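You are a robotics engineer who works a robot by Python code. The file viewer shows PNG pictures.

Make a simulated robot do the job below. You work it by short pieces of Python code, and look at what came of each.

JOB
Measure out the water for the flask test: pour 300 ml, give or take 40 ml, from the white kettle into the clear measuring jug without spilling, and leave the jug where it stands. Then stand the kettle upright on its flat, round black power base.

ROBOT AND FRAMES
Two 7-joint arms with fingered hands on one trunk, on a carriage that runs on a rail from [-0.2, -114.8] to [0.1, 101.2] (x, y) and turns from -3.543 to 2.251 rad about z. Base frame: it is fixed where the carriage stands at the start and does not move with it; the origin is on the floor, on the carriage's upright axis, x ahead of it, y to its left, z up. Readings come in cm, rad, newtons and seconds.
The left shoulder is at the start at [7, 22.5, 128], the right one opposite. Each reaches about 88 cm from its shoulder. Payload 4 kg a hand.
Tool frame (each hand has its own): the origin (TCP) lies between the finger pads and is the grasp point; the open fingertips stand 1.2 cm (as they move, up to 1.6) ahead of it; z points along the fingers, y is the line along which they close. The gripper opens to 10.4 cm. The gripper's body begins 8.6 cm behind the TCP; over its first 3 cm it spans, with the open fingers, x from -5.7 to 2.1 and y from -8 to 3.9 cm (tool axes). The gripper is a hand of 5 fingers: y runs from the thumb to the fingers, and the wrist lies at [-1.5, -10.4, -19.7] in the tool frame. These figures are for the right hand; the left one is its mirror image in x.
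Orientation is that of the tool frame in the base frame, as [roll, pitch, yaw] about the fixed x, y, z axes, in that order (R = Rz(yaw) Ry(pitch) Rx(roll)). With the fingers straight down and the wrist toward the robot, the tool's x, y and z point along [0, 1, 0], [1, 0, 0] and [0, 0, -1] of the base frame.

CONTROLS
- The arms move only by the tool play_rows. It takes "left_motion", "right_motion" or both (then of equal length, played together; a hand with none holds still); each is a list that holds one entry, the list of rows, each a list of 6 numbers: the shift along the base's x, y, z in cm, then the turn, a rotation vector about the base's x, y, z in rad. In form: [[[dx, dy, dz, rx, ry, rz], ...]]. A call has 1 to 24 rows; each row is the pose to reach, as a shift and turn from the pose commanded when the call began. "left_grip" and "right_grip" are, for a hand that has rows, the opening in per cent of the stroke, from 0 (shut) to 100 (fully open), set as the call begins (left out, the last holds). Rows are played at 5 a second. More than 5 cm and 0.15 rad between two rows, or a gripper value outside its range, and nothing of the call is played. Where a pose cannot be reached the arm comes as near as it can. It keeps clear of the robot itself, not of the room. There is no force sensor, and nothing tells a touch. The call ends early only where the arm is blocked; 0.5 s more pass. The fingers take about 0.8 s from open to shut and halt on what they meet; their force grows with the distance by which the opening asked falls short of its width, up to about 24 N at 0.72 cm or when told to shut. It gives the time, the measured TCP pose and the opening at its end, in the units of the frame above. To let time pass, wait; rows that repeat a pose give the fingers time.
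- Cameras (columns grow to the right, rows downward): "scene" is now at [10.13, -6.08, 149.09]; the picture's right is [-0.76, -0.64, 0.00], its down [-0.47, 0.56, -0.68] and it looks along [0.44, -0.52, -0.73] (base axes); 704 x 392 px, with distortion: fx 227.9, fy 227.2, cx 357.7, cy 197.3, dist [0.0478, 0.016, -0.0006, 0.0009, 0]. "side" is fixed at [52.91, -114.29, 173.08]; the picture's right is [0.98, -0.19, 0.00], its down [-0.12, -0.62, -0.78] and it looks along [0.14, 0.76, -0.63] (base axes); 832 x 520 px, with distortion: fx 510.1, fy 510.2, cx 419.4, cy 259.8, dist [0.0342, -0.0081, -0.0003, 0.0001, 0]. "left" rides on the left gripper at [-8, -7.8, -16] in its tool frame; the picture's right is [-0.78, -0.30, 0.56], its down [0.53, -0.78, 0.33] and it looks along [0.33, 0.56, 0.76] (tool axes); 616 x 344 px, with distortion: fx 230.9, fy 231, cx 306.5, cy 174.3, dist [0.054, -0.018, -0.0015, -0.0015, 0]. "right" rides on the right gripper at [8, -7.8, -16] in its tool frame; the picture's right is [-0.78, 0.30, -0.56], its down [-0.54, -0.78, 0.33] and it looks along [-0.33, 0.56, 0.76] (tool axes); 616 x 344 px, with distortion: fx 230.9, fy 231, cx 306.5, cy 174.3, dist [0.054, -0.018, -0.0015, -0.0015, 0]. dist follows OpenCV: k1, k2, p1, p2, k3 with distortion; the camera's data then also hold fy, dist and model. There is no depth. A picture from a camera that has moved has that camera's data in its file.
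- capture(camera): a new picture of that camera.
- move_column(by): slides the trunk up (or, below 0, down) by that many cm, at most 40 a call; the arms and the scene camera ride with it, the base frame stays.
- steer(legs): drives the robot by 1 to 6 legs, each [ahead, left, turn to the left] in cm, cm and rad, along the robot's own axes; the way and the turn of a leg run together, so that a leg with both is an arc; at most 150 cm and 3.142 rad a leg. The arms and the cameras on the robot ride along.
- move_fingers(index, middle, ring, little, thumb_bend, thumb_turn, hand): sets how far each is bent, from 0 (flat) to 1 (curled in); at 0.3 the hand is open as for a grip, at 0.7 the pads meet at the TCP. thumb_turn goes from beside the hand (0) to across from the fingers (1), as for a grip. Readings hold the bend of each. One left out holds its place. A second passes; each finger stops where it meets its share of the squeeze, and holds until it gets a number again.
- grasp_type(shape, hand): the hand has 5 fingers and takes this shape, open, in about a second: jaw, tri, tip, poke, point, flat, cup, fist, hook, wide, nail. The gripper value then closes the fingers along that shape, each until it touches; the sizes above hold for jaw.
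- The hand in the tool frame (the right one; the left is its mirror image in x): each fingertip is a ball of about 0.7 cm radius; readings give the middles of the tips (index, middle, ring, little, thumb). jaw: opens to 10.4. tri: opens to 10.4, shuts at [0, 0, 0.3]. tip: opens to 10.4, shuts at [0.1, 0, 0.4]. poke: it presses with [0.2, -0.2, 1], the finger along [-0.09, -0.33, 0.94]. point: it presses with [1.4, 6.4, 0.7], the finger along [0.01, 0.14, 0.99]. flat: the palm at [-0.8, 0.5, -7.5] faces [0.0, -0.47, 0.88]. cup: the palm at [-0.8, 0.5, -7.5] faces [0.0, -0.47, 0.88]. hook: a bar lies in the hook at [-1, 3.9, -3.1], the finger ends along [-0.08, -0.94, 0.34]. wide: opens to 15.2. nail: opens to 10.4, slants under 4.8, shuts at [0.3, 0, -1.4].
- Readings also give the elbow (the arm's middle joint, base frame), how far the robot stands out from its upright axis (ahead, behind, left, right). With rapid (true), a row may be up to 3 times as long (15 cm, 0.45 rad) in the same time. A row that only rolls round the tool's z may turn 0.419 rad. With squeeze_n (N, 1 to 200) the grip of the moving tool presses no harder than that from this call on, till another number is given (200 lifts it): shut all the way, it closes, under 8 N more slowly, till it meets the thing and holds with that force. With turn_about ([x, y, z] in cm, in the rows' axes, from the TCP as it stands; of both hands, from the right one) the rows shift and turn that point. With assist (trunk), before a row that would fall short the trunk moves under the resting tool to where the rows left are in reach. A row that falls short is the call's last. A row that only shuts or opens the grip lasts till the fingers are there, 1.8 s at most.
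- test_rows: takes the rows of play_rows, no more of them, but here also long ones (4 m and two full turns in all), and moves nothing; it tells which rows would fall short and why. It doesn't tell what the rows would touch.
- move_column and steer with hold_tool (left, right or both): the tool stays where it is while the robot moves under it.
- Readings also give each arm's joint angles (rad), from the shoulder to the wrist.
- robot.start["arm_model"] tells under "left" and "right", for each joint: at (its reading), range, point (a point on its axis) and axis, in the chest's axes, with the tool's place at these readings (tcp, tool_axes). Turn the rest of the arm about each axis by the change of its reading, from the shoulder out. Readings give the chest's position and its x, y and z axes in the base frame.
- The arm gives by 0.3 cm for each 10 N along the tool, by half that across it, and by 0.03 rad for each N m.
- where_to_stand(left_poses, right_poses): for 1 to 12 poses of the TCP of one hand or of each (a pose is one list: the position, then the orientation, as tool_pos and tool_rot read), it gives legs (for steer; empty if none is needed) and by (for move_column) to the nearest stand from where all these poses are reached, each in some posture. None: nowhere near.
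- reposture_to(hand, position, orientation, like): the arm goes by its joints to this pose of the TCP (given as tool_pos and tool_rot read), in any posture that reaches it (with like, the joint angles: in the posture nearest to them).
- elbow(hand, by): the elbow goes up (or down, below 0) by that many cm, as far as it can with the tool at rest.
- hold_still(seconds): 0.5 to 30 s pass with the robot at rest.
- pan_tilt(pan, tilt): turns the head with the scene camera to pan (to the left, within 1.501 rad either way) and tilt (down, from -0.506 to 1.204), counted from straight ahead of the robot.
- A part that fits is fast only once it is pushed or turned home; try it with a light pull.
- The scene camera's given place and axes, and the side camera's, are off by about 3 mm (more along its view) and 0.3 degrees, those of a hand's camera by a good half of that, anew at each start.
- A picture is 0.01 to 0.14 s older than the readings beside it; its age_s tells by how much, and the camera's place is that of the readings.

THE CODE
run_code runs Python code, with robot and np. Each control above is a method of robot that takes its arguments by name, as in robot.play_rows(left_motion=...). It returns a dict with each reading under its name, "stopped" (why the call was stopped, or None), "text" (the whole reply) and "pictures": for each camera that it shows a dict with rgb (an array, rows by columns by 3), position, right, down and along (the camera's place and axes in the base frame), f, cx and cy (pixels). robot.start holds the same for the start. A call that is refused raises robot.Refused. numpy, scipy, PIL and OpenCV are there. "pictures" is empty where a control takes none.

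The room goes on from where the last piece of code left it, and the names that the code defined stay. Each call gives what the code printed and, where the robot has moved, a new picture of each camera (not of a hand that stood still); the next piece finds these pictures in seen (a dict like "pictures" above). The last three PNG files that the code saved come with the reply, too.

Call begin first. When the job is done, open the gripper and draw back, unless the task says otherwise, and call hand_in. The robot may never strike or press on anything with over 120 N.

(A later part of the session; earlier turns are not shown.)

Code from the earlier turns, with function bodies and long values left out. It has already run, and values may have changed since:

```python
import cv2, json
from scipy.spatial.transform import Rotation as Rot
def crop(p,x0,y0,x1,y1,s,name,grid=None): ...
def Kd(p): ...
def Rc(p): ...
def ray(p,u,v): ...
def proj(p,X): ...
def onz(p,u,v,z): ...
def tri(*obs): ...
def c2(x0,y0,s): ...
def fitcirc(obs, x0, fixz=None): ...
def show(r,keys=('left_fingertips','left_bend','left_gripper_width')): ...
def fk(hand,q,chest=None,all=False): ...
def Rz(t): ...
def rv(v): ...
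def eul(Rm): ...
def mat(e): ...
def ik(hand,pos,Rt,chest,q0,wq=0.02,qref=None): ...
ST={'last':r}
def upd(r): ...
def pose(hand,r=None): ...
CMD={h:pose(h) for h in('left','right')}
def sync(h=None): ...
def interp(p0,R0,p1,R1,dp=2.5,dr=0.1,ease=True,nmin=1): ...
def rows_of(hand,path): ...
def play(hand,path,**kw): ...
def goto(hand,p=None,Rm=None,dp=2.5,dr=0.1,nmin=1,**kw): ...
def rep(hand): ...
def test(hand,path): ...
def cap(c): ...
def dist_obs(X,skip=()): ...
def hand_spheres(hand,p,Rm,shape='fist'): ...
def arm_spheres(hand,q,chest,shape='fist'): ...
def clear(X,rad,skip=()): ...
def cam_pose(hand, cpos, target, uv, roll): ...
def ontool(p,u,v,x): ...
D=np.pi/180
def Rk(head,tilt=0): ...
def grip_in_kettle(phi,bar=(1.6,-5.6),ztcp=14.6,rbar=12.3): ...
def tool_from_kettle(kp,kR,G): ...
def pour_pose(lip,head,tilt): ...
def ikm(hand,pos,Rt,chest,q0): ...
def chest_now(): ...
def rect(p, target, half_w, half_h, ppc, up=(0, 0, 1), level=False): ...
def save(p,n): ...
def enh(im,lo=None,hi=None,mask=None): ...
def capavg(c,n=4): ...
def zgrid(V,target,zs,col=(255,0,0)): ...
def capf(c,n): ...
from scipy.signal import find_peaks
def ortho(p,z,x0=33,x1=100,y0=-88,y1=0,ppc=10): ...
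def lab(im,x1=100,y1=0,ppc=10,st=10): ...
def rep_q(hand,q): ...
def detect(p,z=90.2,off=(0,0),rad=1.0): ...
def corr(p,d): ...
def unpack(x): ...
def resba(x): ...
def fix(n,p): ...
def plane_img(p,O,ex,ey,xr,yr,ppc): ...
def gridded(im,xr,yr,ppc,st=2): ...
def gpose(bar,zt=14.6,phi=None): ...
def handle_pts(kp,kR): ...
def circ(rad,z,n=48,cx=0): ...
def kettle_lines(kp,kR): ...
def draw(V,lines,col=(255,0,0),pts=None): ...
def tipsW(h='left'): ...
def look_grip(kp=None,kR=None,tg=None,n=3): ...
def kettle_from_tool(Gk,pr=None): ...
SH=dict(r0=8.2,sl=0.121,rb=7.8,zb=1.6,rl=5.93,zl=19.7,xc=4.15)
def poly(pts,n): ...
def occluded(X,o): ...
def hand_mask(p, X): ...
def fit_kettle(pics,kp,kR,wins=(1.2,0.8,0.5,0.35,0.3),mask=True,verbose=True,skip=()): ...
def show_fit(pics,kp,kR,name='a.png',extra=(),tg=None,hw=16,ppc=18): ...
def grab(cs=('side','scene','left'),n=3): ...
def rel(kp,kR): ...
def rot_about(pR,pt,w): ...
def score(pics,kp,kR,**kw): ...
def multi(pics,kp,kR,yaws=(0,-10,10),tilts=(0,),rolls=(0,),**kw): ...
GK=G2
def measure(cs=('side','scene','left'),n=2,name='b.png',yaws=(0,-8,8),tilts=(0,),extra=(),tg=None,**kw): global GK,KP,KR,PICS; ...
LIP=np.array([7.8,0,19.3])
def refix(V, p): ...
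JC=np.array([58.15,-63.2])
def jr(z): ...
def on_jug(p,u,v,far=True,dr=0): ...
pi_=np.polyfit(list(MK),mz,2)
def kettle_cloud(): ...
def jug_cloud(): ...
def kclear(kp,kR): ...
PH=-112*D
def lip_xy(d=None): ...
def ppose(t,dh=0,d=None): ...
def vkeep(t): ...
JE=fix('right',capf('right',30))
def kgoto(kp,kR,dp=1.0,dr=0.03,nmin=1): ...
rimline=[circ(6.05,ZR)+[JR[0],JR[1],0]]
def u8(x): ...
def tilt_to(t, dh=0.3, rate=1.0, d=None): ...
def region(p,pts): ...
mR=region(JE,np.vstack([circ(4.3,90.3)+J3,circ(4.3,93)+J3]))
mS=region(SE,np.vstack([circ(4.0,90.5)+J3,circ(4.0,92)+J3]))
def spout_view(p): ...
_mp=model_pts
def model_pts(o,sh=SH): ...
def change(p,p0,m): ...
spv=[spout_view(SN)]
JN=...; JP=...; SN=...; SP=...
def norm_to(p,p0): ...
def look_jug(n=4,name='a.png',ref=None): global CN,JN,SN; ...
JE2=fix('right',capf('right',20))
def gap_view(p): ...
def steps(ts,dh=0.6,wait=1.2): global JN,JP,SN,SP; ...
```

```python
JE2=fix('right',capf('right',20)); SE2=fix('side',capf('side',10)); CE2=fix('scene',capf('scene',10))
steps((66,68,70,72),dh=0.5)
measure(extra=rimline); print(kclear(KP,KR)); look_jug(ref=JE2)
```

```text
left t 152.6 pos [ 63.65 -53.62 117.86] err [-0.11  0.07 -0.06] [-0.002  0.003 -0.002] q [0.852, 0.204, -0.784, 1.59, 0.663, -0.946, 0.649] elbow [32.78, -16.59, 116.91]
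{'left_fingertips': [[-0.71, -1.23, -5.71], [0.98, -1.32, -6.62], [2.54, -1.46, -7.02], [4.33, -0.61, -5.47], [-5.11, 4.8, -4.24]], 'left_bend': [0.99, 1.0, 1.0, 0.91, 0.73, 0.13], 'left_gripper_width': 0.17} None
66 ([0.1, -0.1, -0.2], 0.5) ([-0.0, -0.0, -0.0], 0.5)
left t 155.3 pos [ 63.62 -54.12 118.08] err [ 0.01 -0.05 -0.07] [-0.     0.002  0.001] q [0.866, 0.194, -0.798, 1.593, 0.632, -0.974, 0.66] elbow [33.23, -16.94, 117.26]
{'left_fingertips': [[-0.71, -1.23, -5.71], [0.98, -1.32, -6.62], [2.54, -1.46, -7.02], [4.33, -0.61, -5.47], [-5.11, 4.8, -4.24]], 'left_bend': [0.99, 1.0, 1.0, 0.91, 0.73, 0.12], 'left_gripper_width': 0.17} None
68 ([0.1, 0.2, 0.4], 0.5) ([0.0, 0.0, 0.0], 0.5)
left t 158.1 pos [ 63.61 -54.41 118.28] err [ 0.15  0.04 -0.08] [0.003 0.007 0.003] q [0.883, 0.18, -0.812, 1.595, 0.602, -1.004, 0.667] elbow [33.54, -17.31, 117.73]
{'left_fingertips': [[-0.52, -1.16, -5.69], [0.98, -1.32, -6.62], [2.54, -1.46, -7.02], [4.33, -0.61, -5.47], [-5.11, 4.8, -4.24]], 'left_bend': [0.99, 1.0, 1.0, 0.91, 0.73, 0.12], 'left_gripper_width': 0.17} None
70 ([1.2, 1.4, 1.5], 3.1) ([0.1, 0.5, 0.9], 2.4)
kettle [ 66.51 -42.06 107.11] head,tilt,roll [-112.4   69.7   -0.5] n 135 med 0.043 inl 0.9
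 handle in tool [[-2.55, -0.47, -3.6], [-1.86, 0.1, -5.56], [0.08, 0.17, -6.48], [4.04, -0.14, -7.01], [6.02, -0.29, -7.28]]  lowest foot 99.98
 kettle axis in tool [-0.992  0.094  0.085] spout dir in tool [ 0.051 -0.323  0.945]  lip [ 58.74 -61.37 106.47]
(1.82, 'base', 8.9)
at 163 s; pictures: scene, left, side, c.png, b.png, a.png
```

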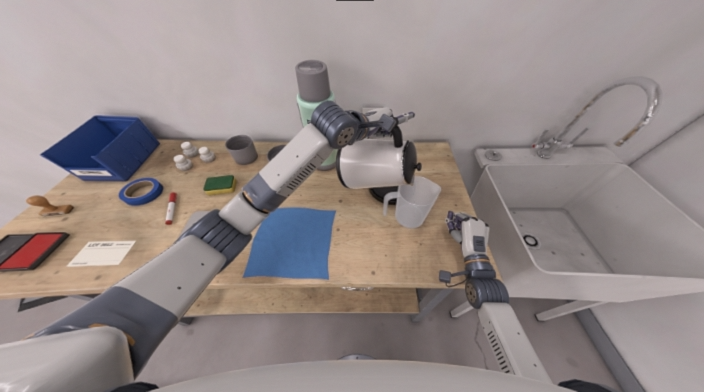

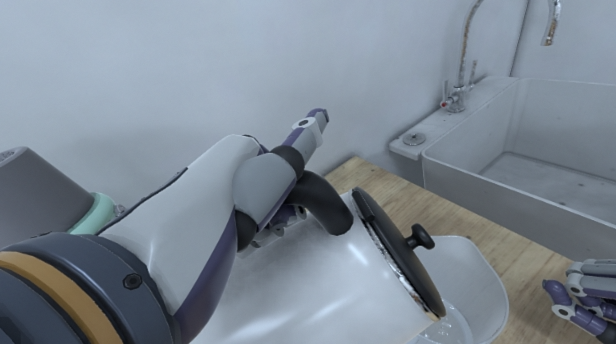

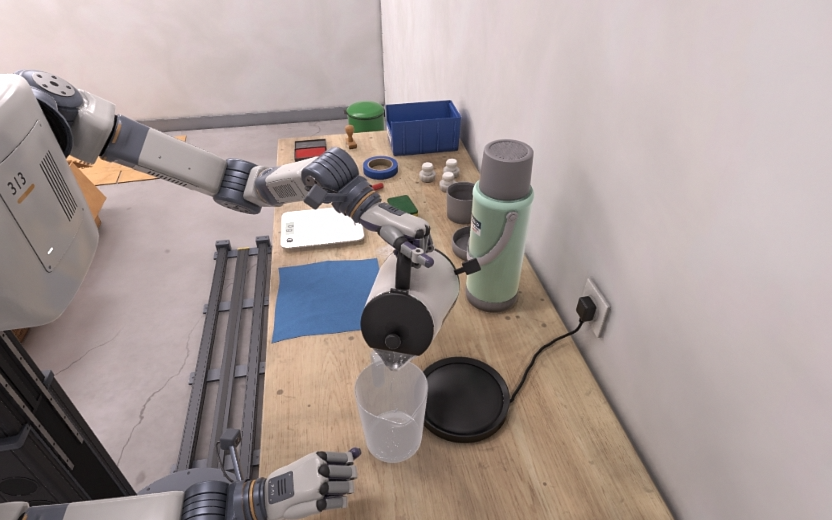

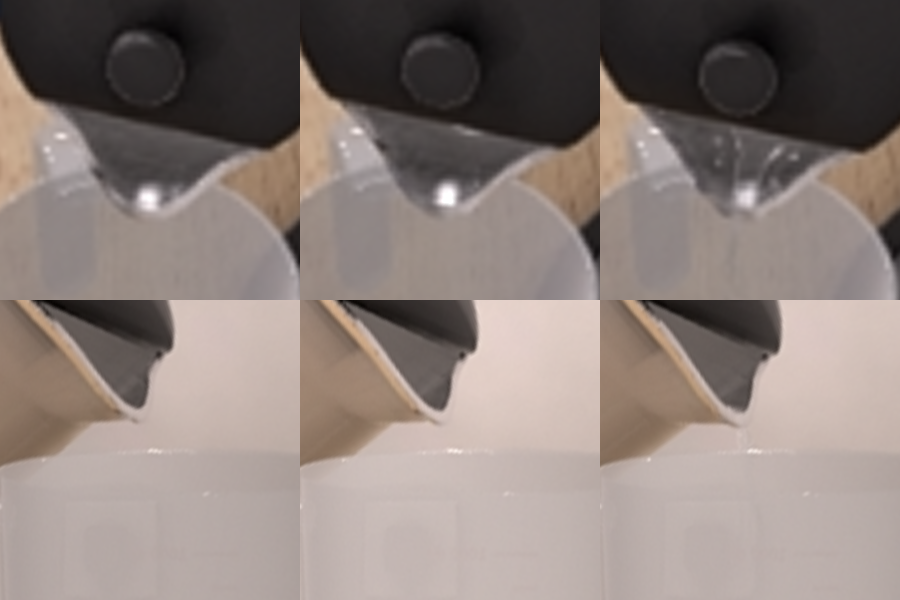

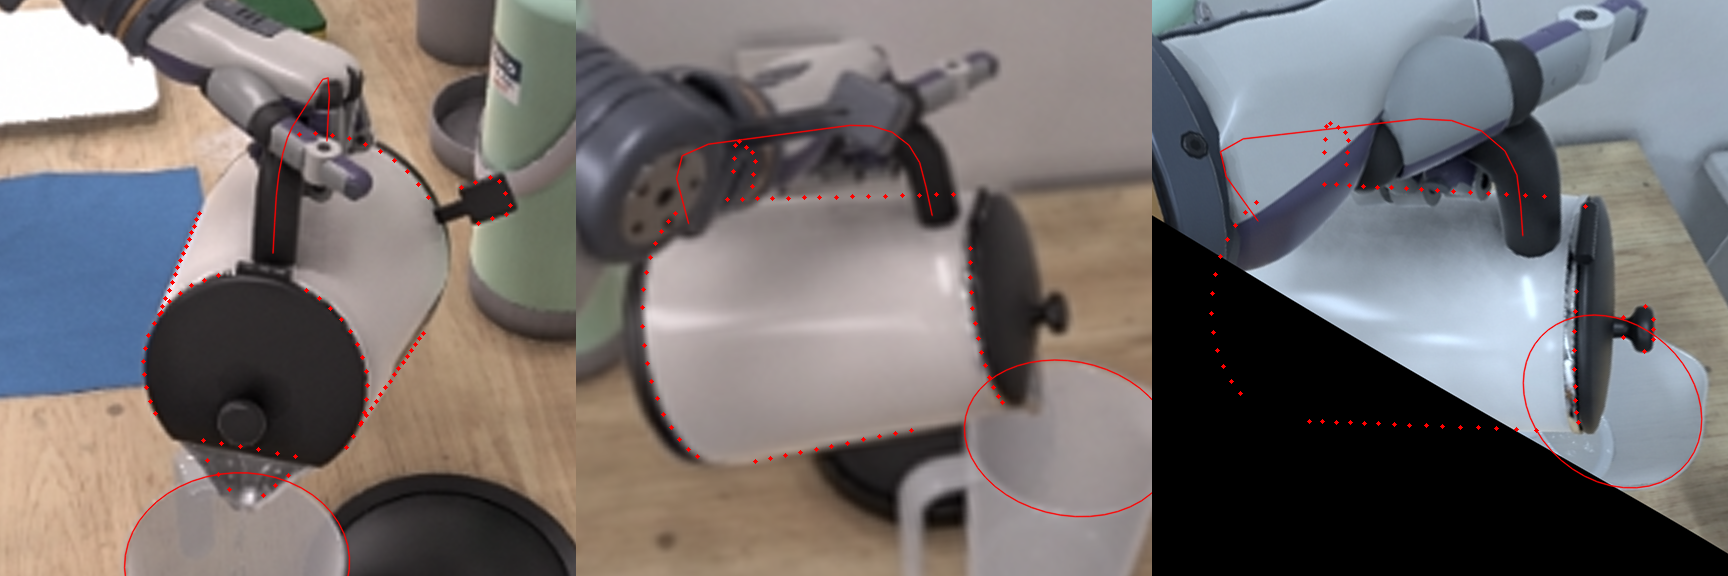

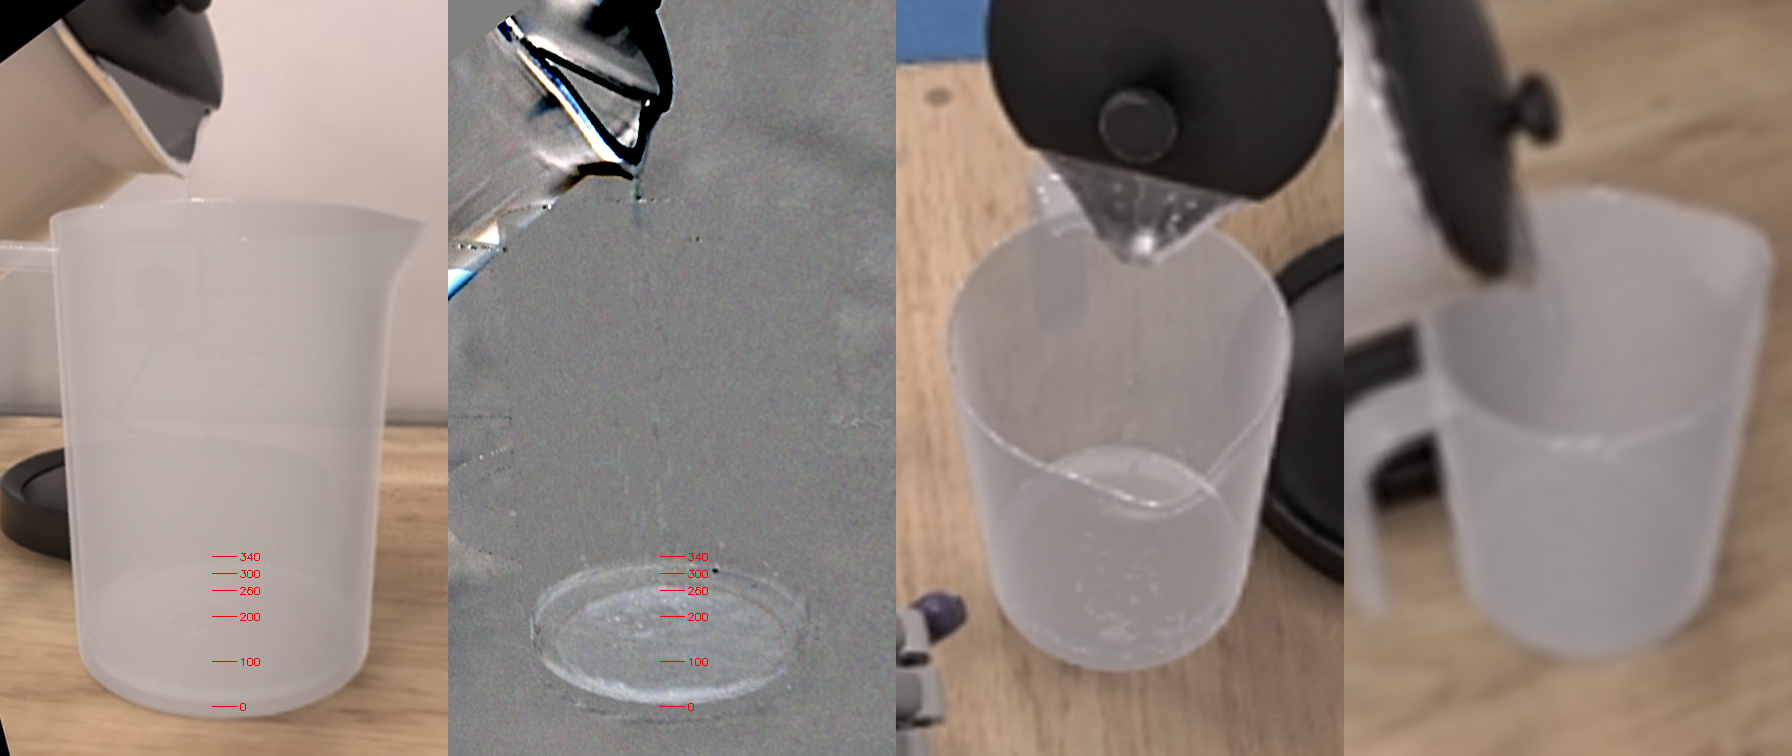

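```python
def unwrap(p,p0,gain=True):
    q=norm_to(p,p0) if gain else p; df=(q['rgb']-p0['rgb']).astype('f4'); o=np.array(p0['position']); az=np.arctan2(o[1]-JC[1],o[0]-JC[0])
    zs=np.arange(97,89.9,-0.02); th=np.linspace(-np.pi/2,1.5*np.pi,360); TH,Z=np.meshgrid(th+az,zs); rr=jr(Z)-0.22
    uv=proj(p0,np.c_[(JC[0]+rr*np.cos(TH)).ravel(),(JC[1]+rr*np.sin(TH)).ravel(),Z.ravel()]).reshape(*Z.shape,2).astype('f4')
    return cv2.remap(df,uv[...,0],uv[...,1],cv2.INTER_CUBIC),zs
def ml(z): return float(np.interp(z,np.polyval(pi_,np.arange(0,1000)),np.arange(0,1000)))
def level_view(n=12,name='c.png',ref=None,sref=None):
    global JL,SL
    ref=JE2 if ref is None else ref; sref=SE2 if sref is None else sref
    JL=fix('right',capf('right',n)); SL=fix('side',capf('side',max(2,n//2))); ims=[]
    for p,p0,g,k in((JL,ref,True,12),(SL,sref,False,6)):
        U,zs=unwrap(p,p0,g); im=cv2.resize(u8(128+k*(U-np.median(U[:40],axis=(0,1)))),None,fx=2,fy=2)
        for v in range(0,451,50):
            y=int((97-np.polyval(pi_,v))/0.02*2); 
            for x in(0,350,700): cv2.line(im,(x,y),(x+20,y),(255,0,0),1)
            cv2.putText(im,str(v),(22,y+4),0,0.4,(255,0,0),1)
        ims.append(im)
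        if g:
            for nm,sl in(('near',slice(50,130)),('far',slice(215,325))):
                pr=np.median(U[:,sl].mean(2),1); gd=np.gradient(cv2.GaussianBlur(pr[:,None],(0,0),2)[:,0]); pk,_=find_peaks(gd,height=0.03)
                print(nm,[(round(float(zs[i]),2),round(ml(zs[i])),round(float(gd[i]),2)) for i in sorted(pk,key=lambda i:-gd[i])[:4]])
    save(np.hstack(ims),name)
upd(robot.hold_still(seconds=4)); level_view(); look_jug(ref=JE2); print(robot.capture(camera='side')['time'])
```

```text
near [(90.96, 58, 0.59), (93.66, 267, 0.16), (94.34, 321, 0.12), (90.58, 30, 0.05)]
far [(90.64, 34, 0.3), (90.9, 54, 0.2), (90.12, 0, 0.14)]
Traceback (most recent call last):
  File "code55", line 24, in <module>
    upd(robot.hold_still(seconds=4)); level_view(); look_jug(ref=JE2); print(robot.capture(camera='side')['time'])
                                                                             ~~~~~~~~~~~~~~~~~~~~~~~~~~~~^^^^^^^^
KeyError: 'time'
at 175 s; pictures: scene, side, c.png, a.png
```

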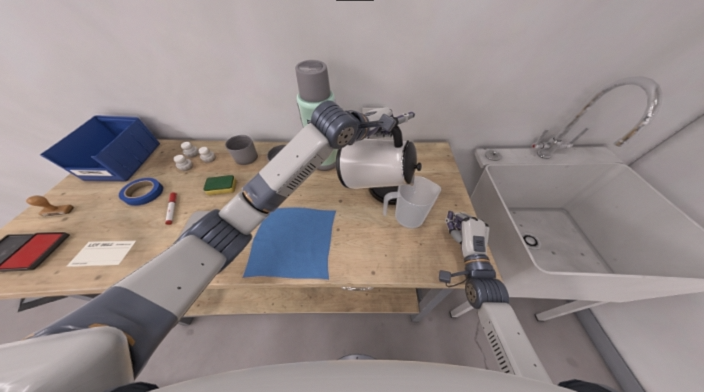

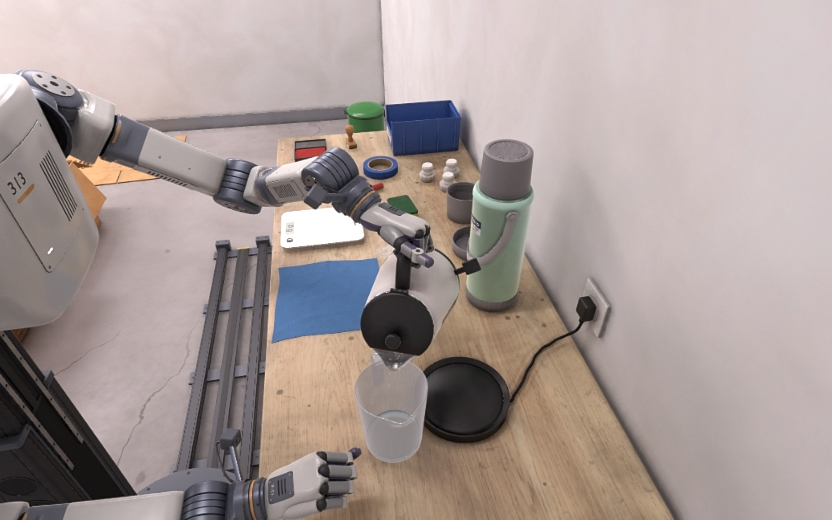

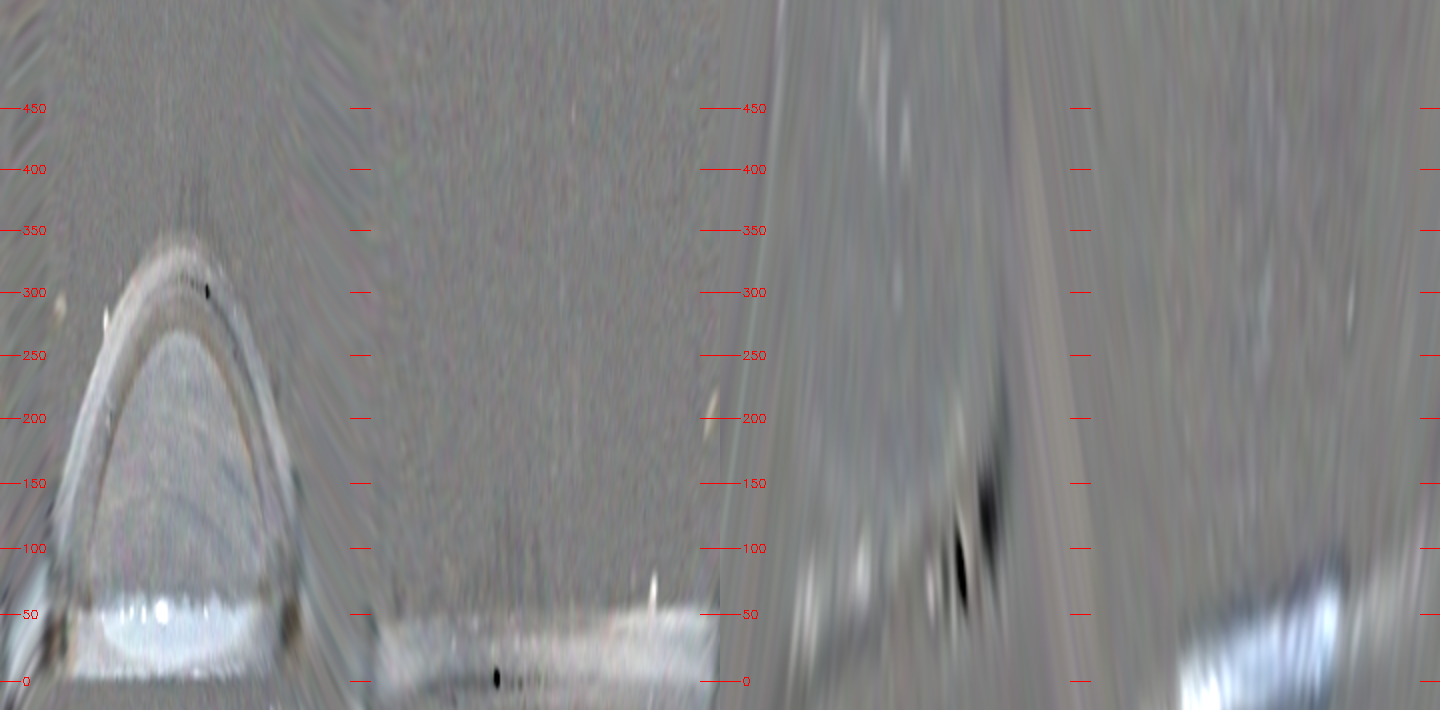

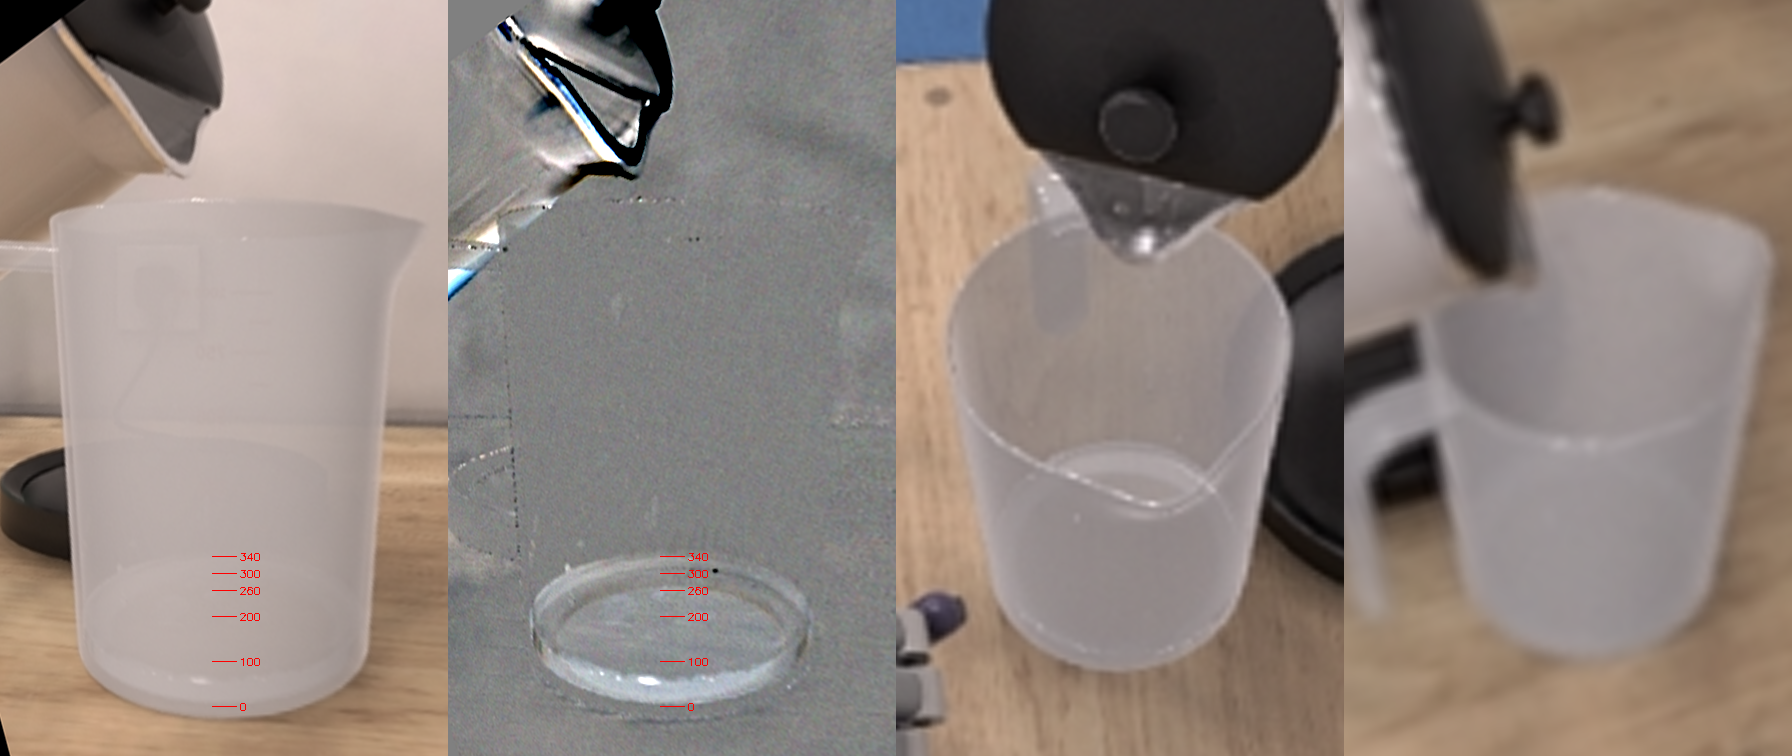

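```python
AX=Rk(PH)[:,1]; TT=0.0; PL=[(0,55)]
def dtilt(dt,rate=0.25):
    global TT
    k0,K0=kettle_from_tool(GK,CMD['left']); lip=k0+K0@LIP; n=max(2,int(np.ceil(abs(dt)/rate)))
    r=play('left',[rot_about(CMD['left'],lip,AX*dt*D*i/n) for i in range(1,n+1)]); TT+=dt
    return r
def meas_tilt():
    k0,K0=kettle_from_tool(GK); print('TT',TT,'t',ST['last']['time'],'tilt by readings',(Rot.from_matrix(K0).as_euler('ZYX')/D).round(2),'lip',(k0+K0@LIP).round(2),ST['last']['left_bend'])
meas_tilt(); dtilt(2.5); meas_tilt()
look_jug(n=1,name='b.png',ref=JE2)
upd(robot.hold_still(seconds=7)); meas_tilt(); level_view(); look_jug(ref=JE2)
```

```text
TT 0.0 t 170.6 tilt by readings [-112.39   69.74   -0.51] lip [ 58.73 -61.37 106.49] [0.99, 1.0, 1.0, 0.91, 0.73, 0.12]
TT 2.5 t 181.0 tilt by readings [-112.08   72.04   -0.34] lip [ 58.6  -61.42 106.68] [1.0, 1.0, 1.0, 0.91, 0.73, 0.12]
TT 2.5 t 189.4 tilt by readings [-112.08   72.04   -0.34] lip [ 58.6  -61.42 106.7 ] [1.0, 1.0, 1.0, 0.91, 0.73, 0.12]
near [(91.78, 120, 2.59), (90.26, 6, 0.74), (93.5, 254, 0.16), (94.8, 358, 0.06)]
far [(91.64, 110, 0.49), (91.16, 73, 0.29), (90.12, 0, 0.09), (92.1, 145, 0.03)]
at 193 s; pictures: scene, left, side, b.png, c.png, a.png
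```

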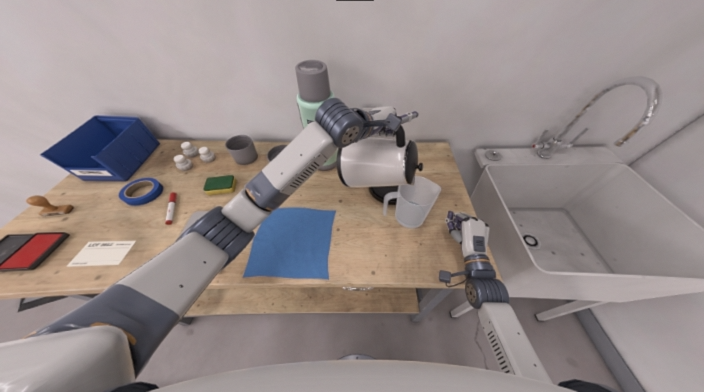

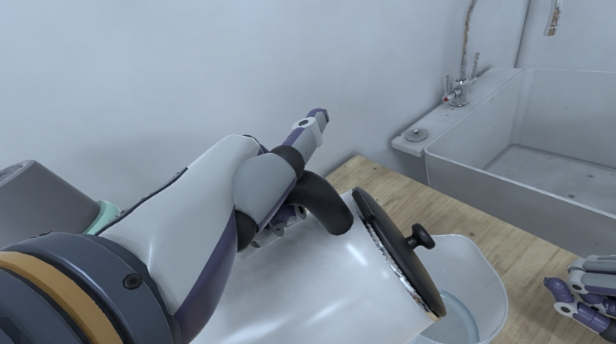

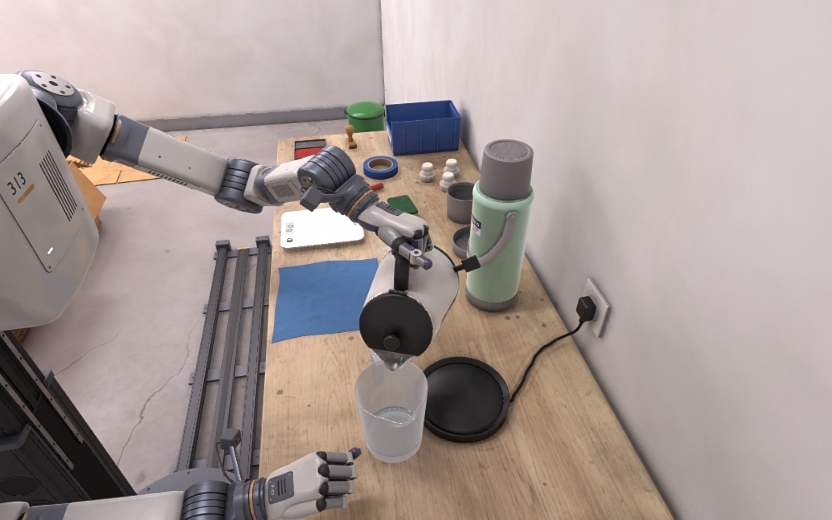

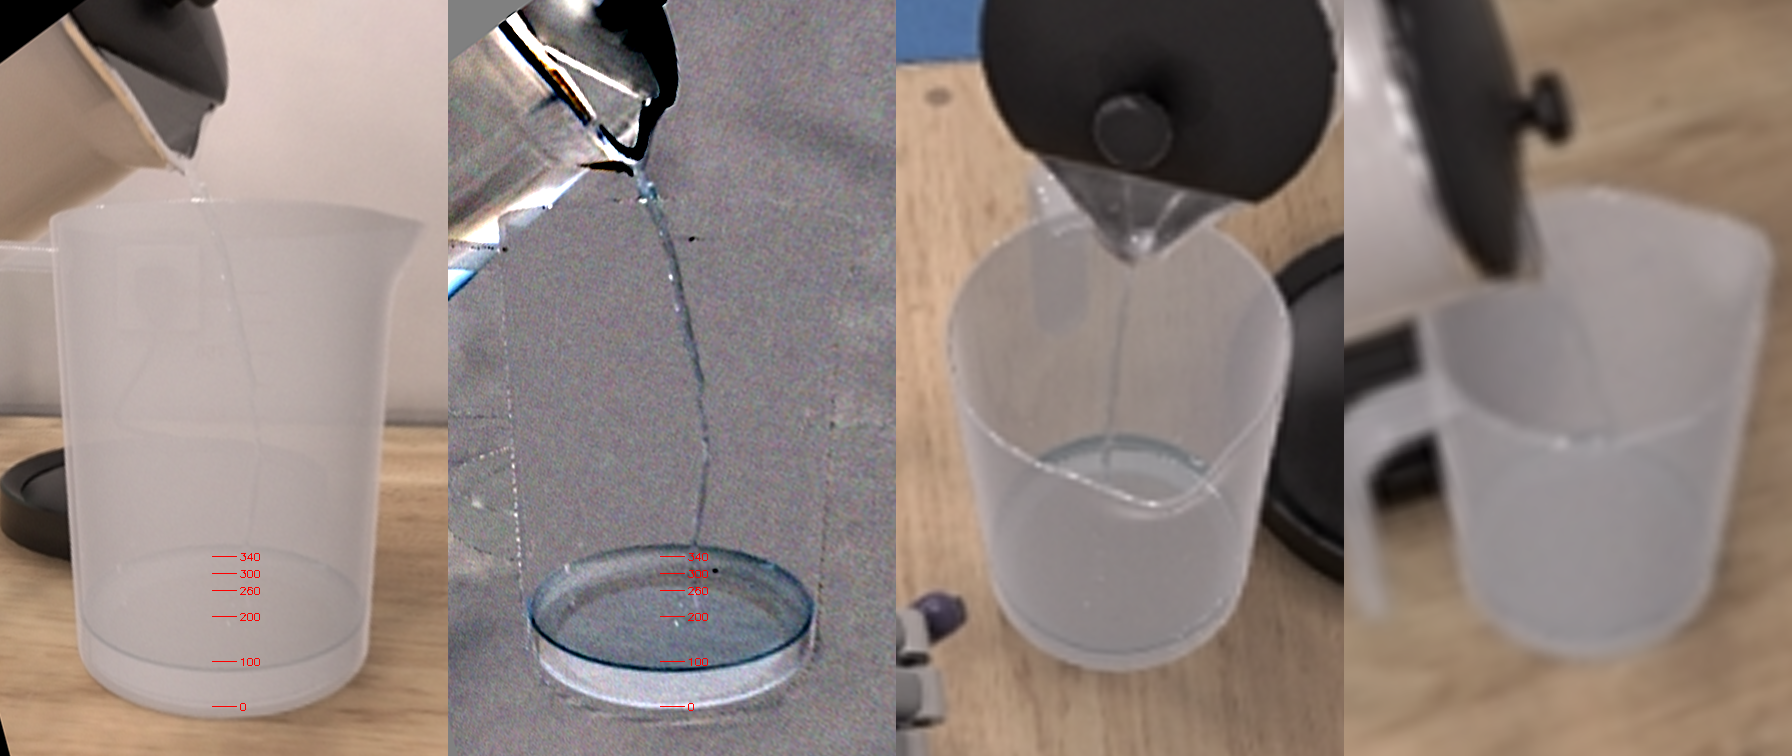

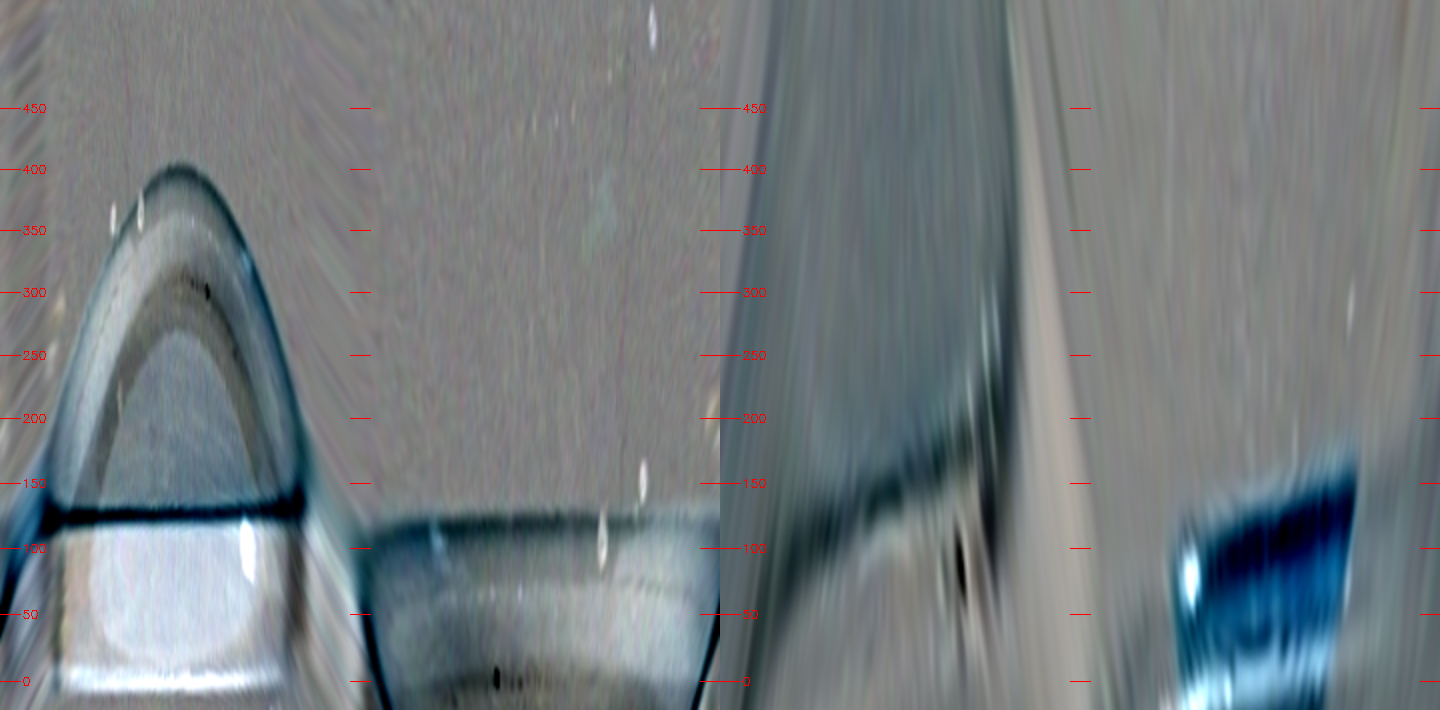

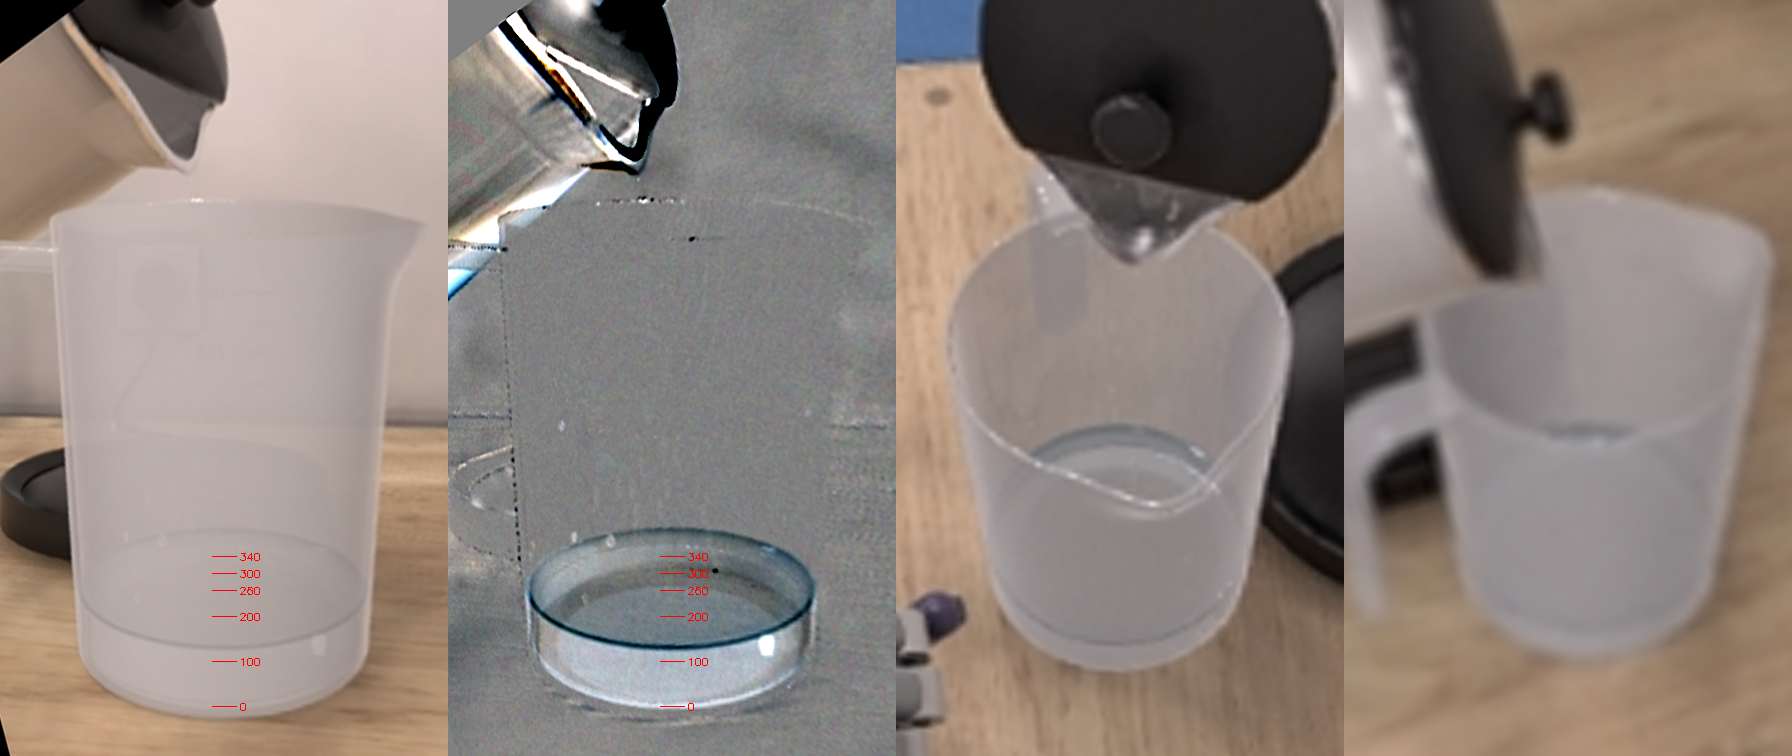

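```python
def read_level():
    U,zs=unwrap(JL,JE2); out=[]
    for sl in(slice(65,115),slice(245,295)):
        pr=cv2.GaussianBlur(np.median(U[:,sl,0],1)[:,None],(0,0),2)[:,0]; i=int(np.argmin(pr)); out.append((round(float(zs[i]),2),round(ml(zs[i])),round(float(pr[i]),1)))
    print('dark line near, far',out); return out
read_level()
dtilt(3.5,rate=0.15); meas_tilt()
look_jug(n=1,name='b.png',ref=JE2)
upd(robot.hold_still(seconds=7)); meas_tilt(); level_view(); read_level()
```

```text
dark line near, far [(91.86, 127, -13.3), (91.76, 119, -7.5)]
TT 6.0 t 201.9 tilt by readings [-112.09   75.78    0.12] lip [ 58.54 -61.49 106.62] [1.0, 1.0, 1.0, 0.91, 0.73, 0.12]
TT 6.0 t 210.2 tilt by readings [-112.09   75.78    0.12] lip [ 58.55 -61.47 106.64] [1.0, 1.0, 1.0, 0.91, 0.73, 0.12]
near [(93.1, 223, 2.31), (90.26, 6, 0.49), (95.48, 414, 0.26), (93.44, 249, 0.22)]
far [(93.04, 218, 0.54), (92.1, 145, 0.25), (90.14, 0, 0.16), (92.38, 167, 0.07)]
dark line near, far [(93.2, 231, -15.4), (93.14, 226, -7.3)]
at 212 s; pictures: scene, left, side, b.png, c.png
```

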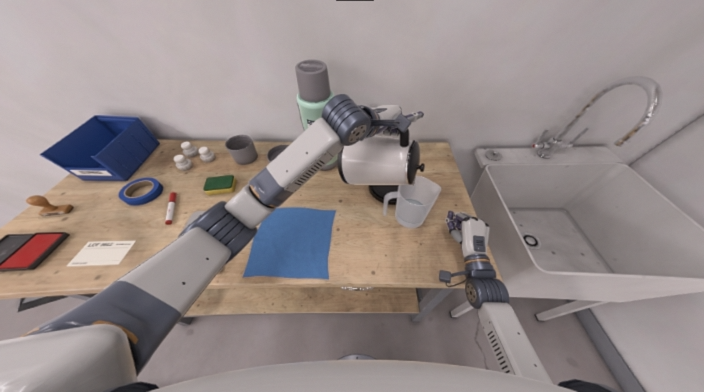

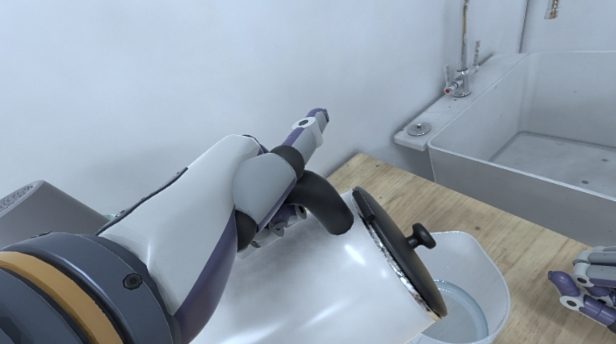

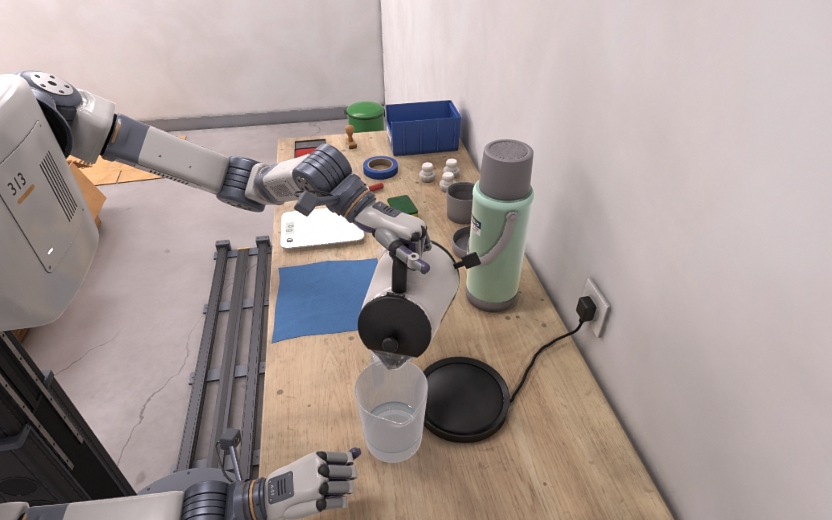

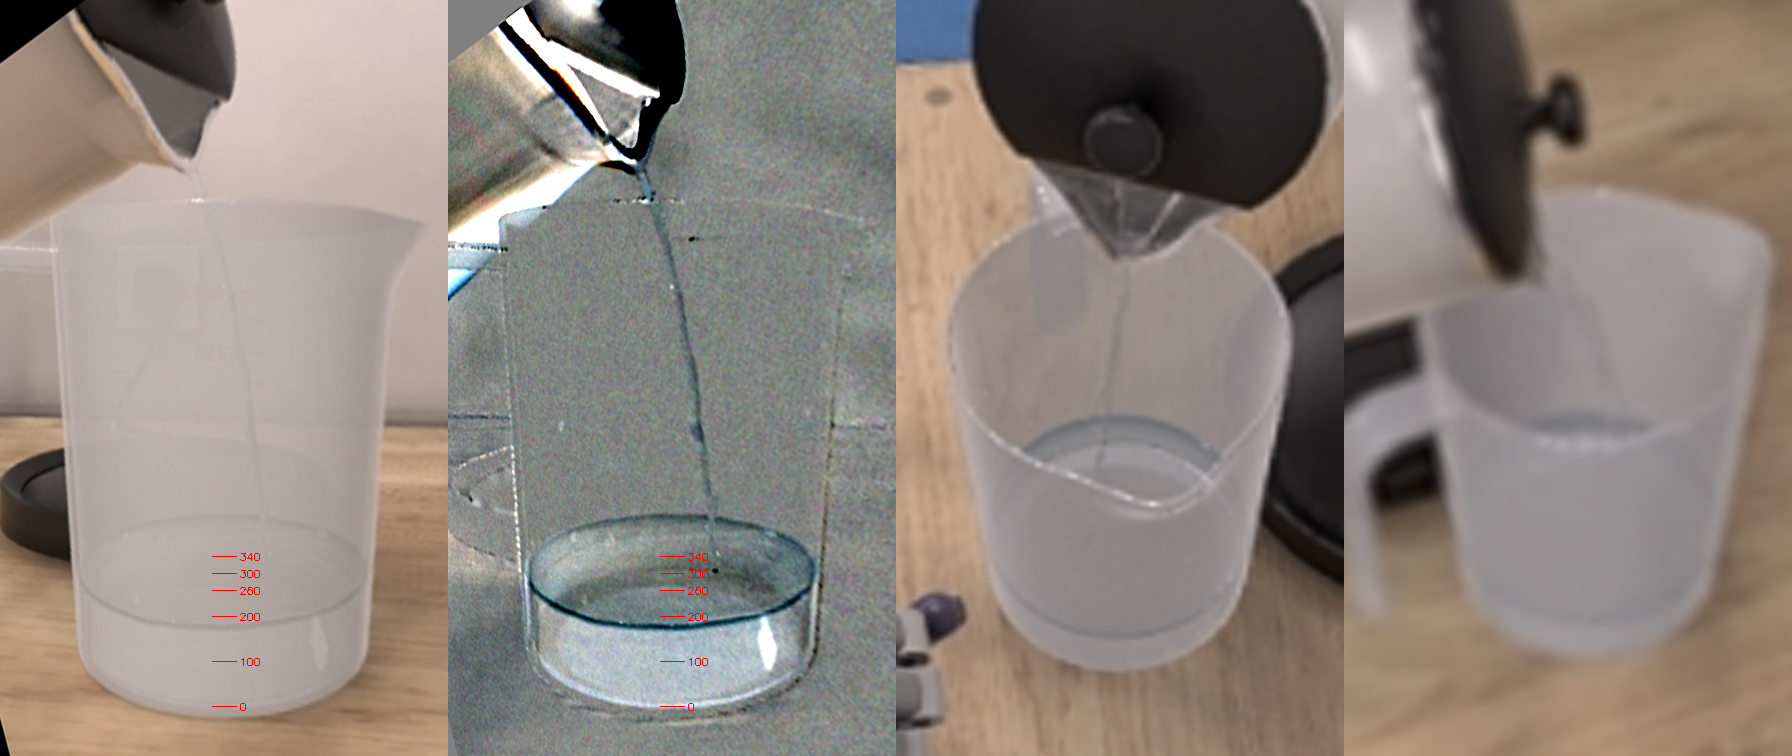

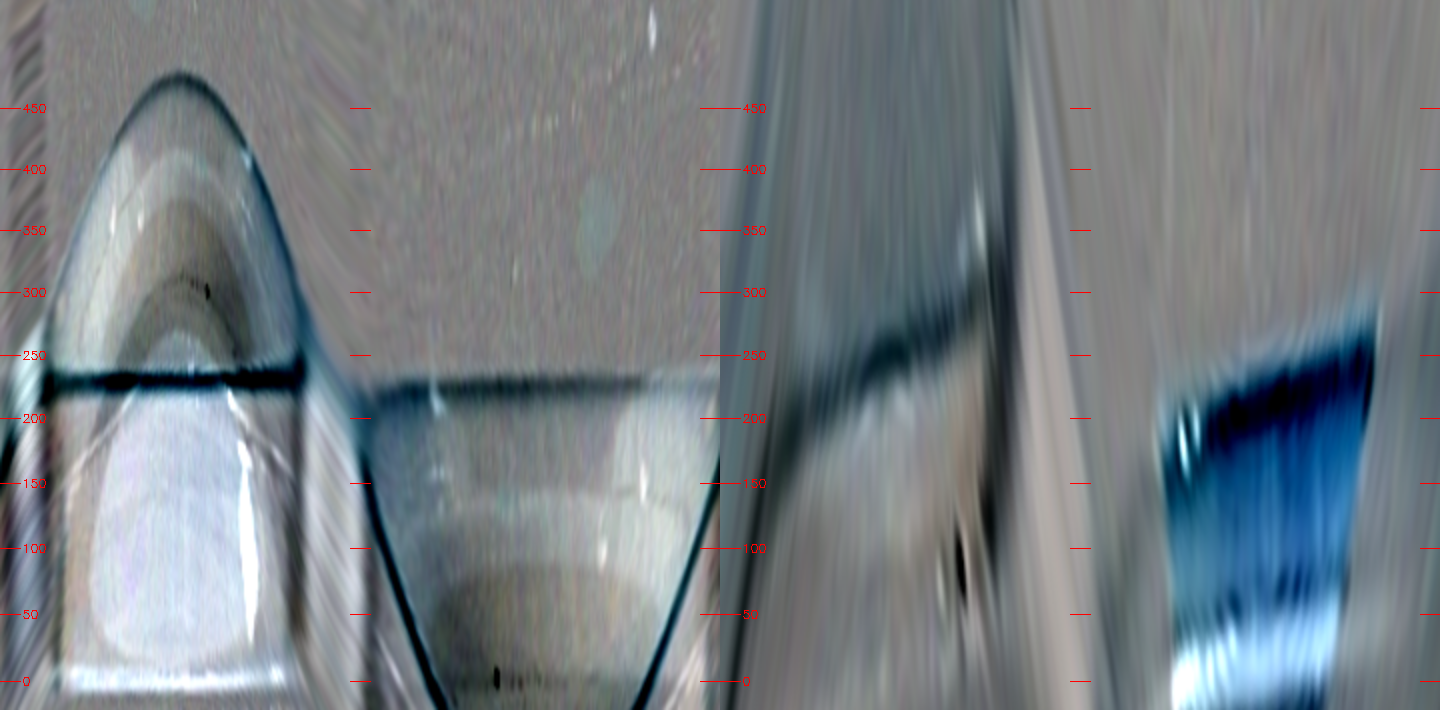

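```python
dtilt(2.2,rate=0.15); upd(robot.hold_still(seconds=8)); meas_tilt(); level_view(); read_level()
for nm,pp in(('JE',JE),('JE2',JE2)):
    o=np.array(pp['position']); zs=np.arange(103,90.5,-0.02); th=np.linspace(-40,40,200)*D; TH,Z=np.meshgrid(th,zs); rr=jr(Z)
    uv=proj(pp,np.c_[(JC[0]+rr*np.cos(TH)).ravel(),(JC[1]+rr*np.sin(TH)).ravel(),Z.ravel()]).reshape(*Z.shape,2).astype('f4')
    g=cv2.remap(pp['rgb'],uv[...,0],uv[...,1],cv2.INTER_CUBIC); red=g[...,0]-0.5*(g[...,1]+g[...,2]); red=cv2.GaussianBlur(red,(0,0),2)-cv2.blur(red,(1,51))
    pr=red[:,105:125].mean(1); pk,_=find_peaks(pr,height=0.2,distance=30); print(nm,[(round(float(zs[i]),2),round(ml(zs[i]))) for i in pk])
save(cv2.resize(u8(128+60*red[:,::-1]),None,fx=2,fy=1.2),'b.png')
```

```text
TT 8.2 t 227.3 tilt by readings [-112.87   77.71   -0.84] lip [ 58.59 -61.38 106.73] [1.0, 1.0, 1.0, 0.91, 0.73, 0.12]
near [(93.74, 273, 1.94), (90.26, 6, 0.64), (92.9, 207, 0.27), (93.04, 218, 0.2)]
far [(93.7, 270, 0.59), (92.56, 181, 0.21), (90.06, 0, 0.17), (90.74, 42, 0.09)]
dark line near, far [(93.84, 281, -17.7), (93.8, 278, -7.7)]
JE [(102.02, 998), (99.42, 754), (95.92, 450), (93.48, 253)]
JE2 [(102.16, 999), (99.58, 768), (95.96, 454), (93.54, 257)]
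at 230 s; pictures: scene, left, side, c.png, b.png
```

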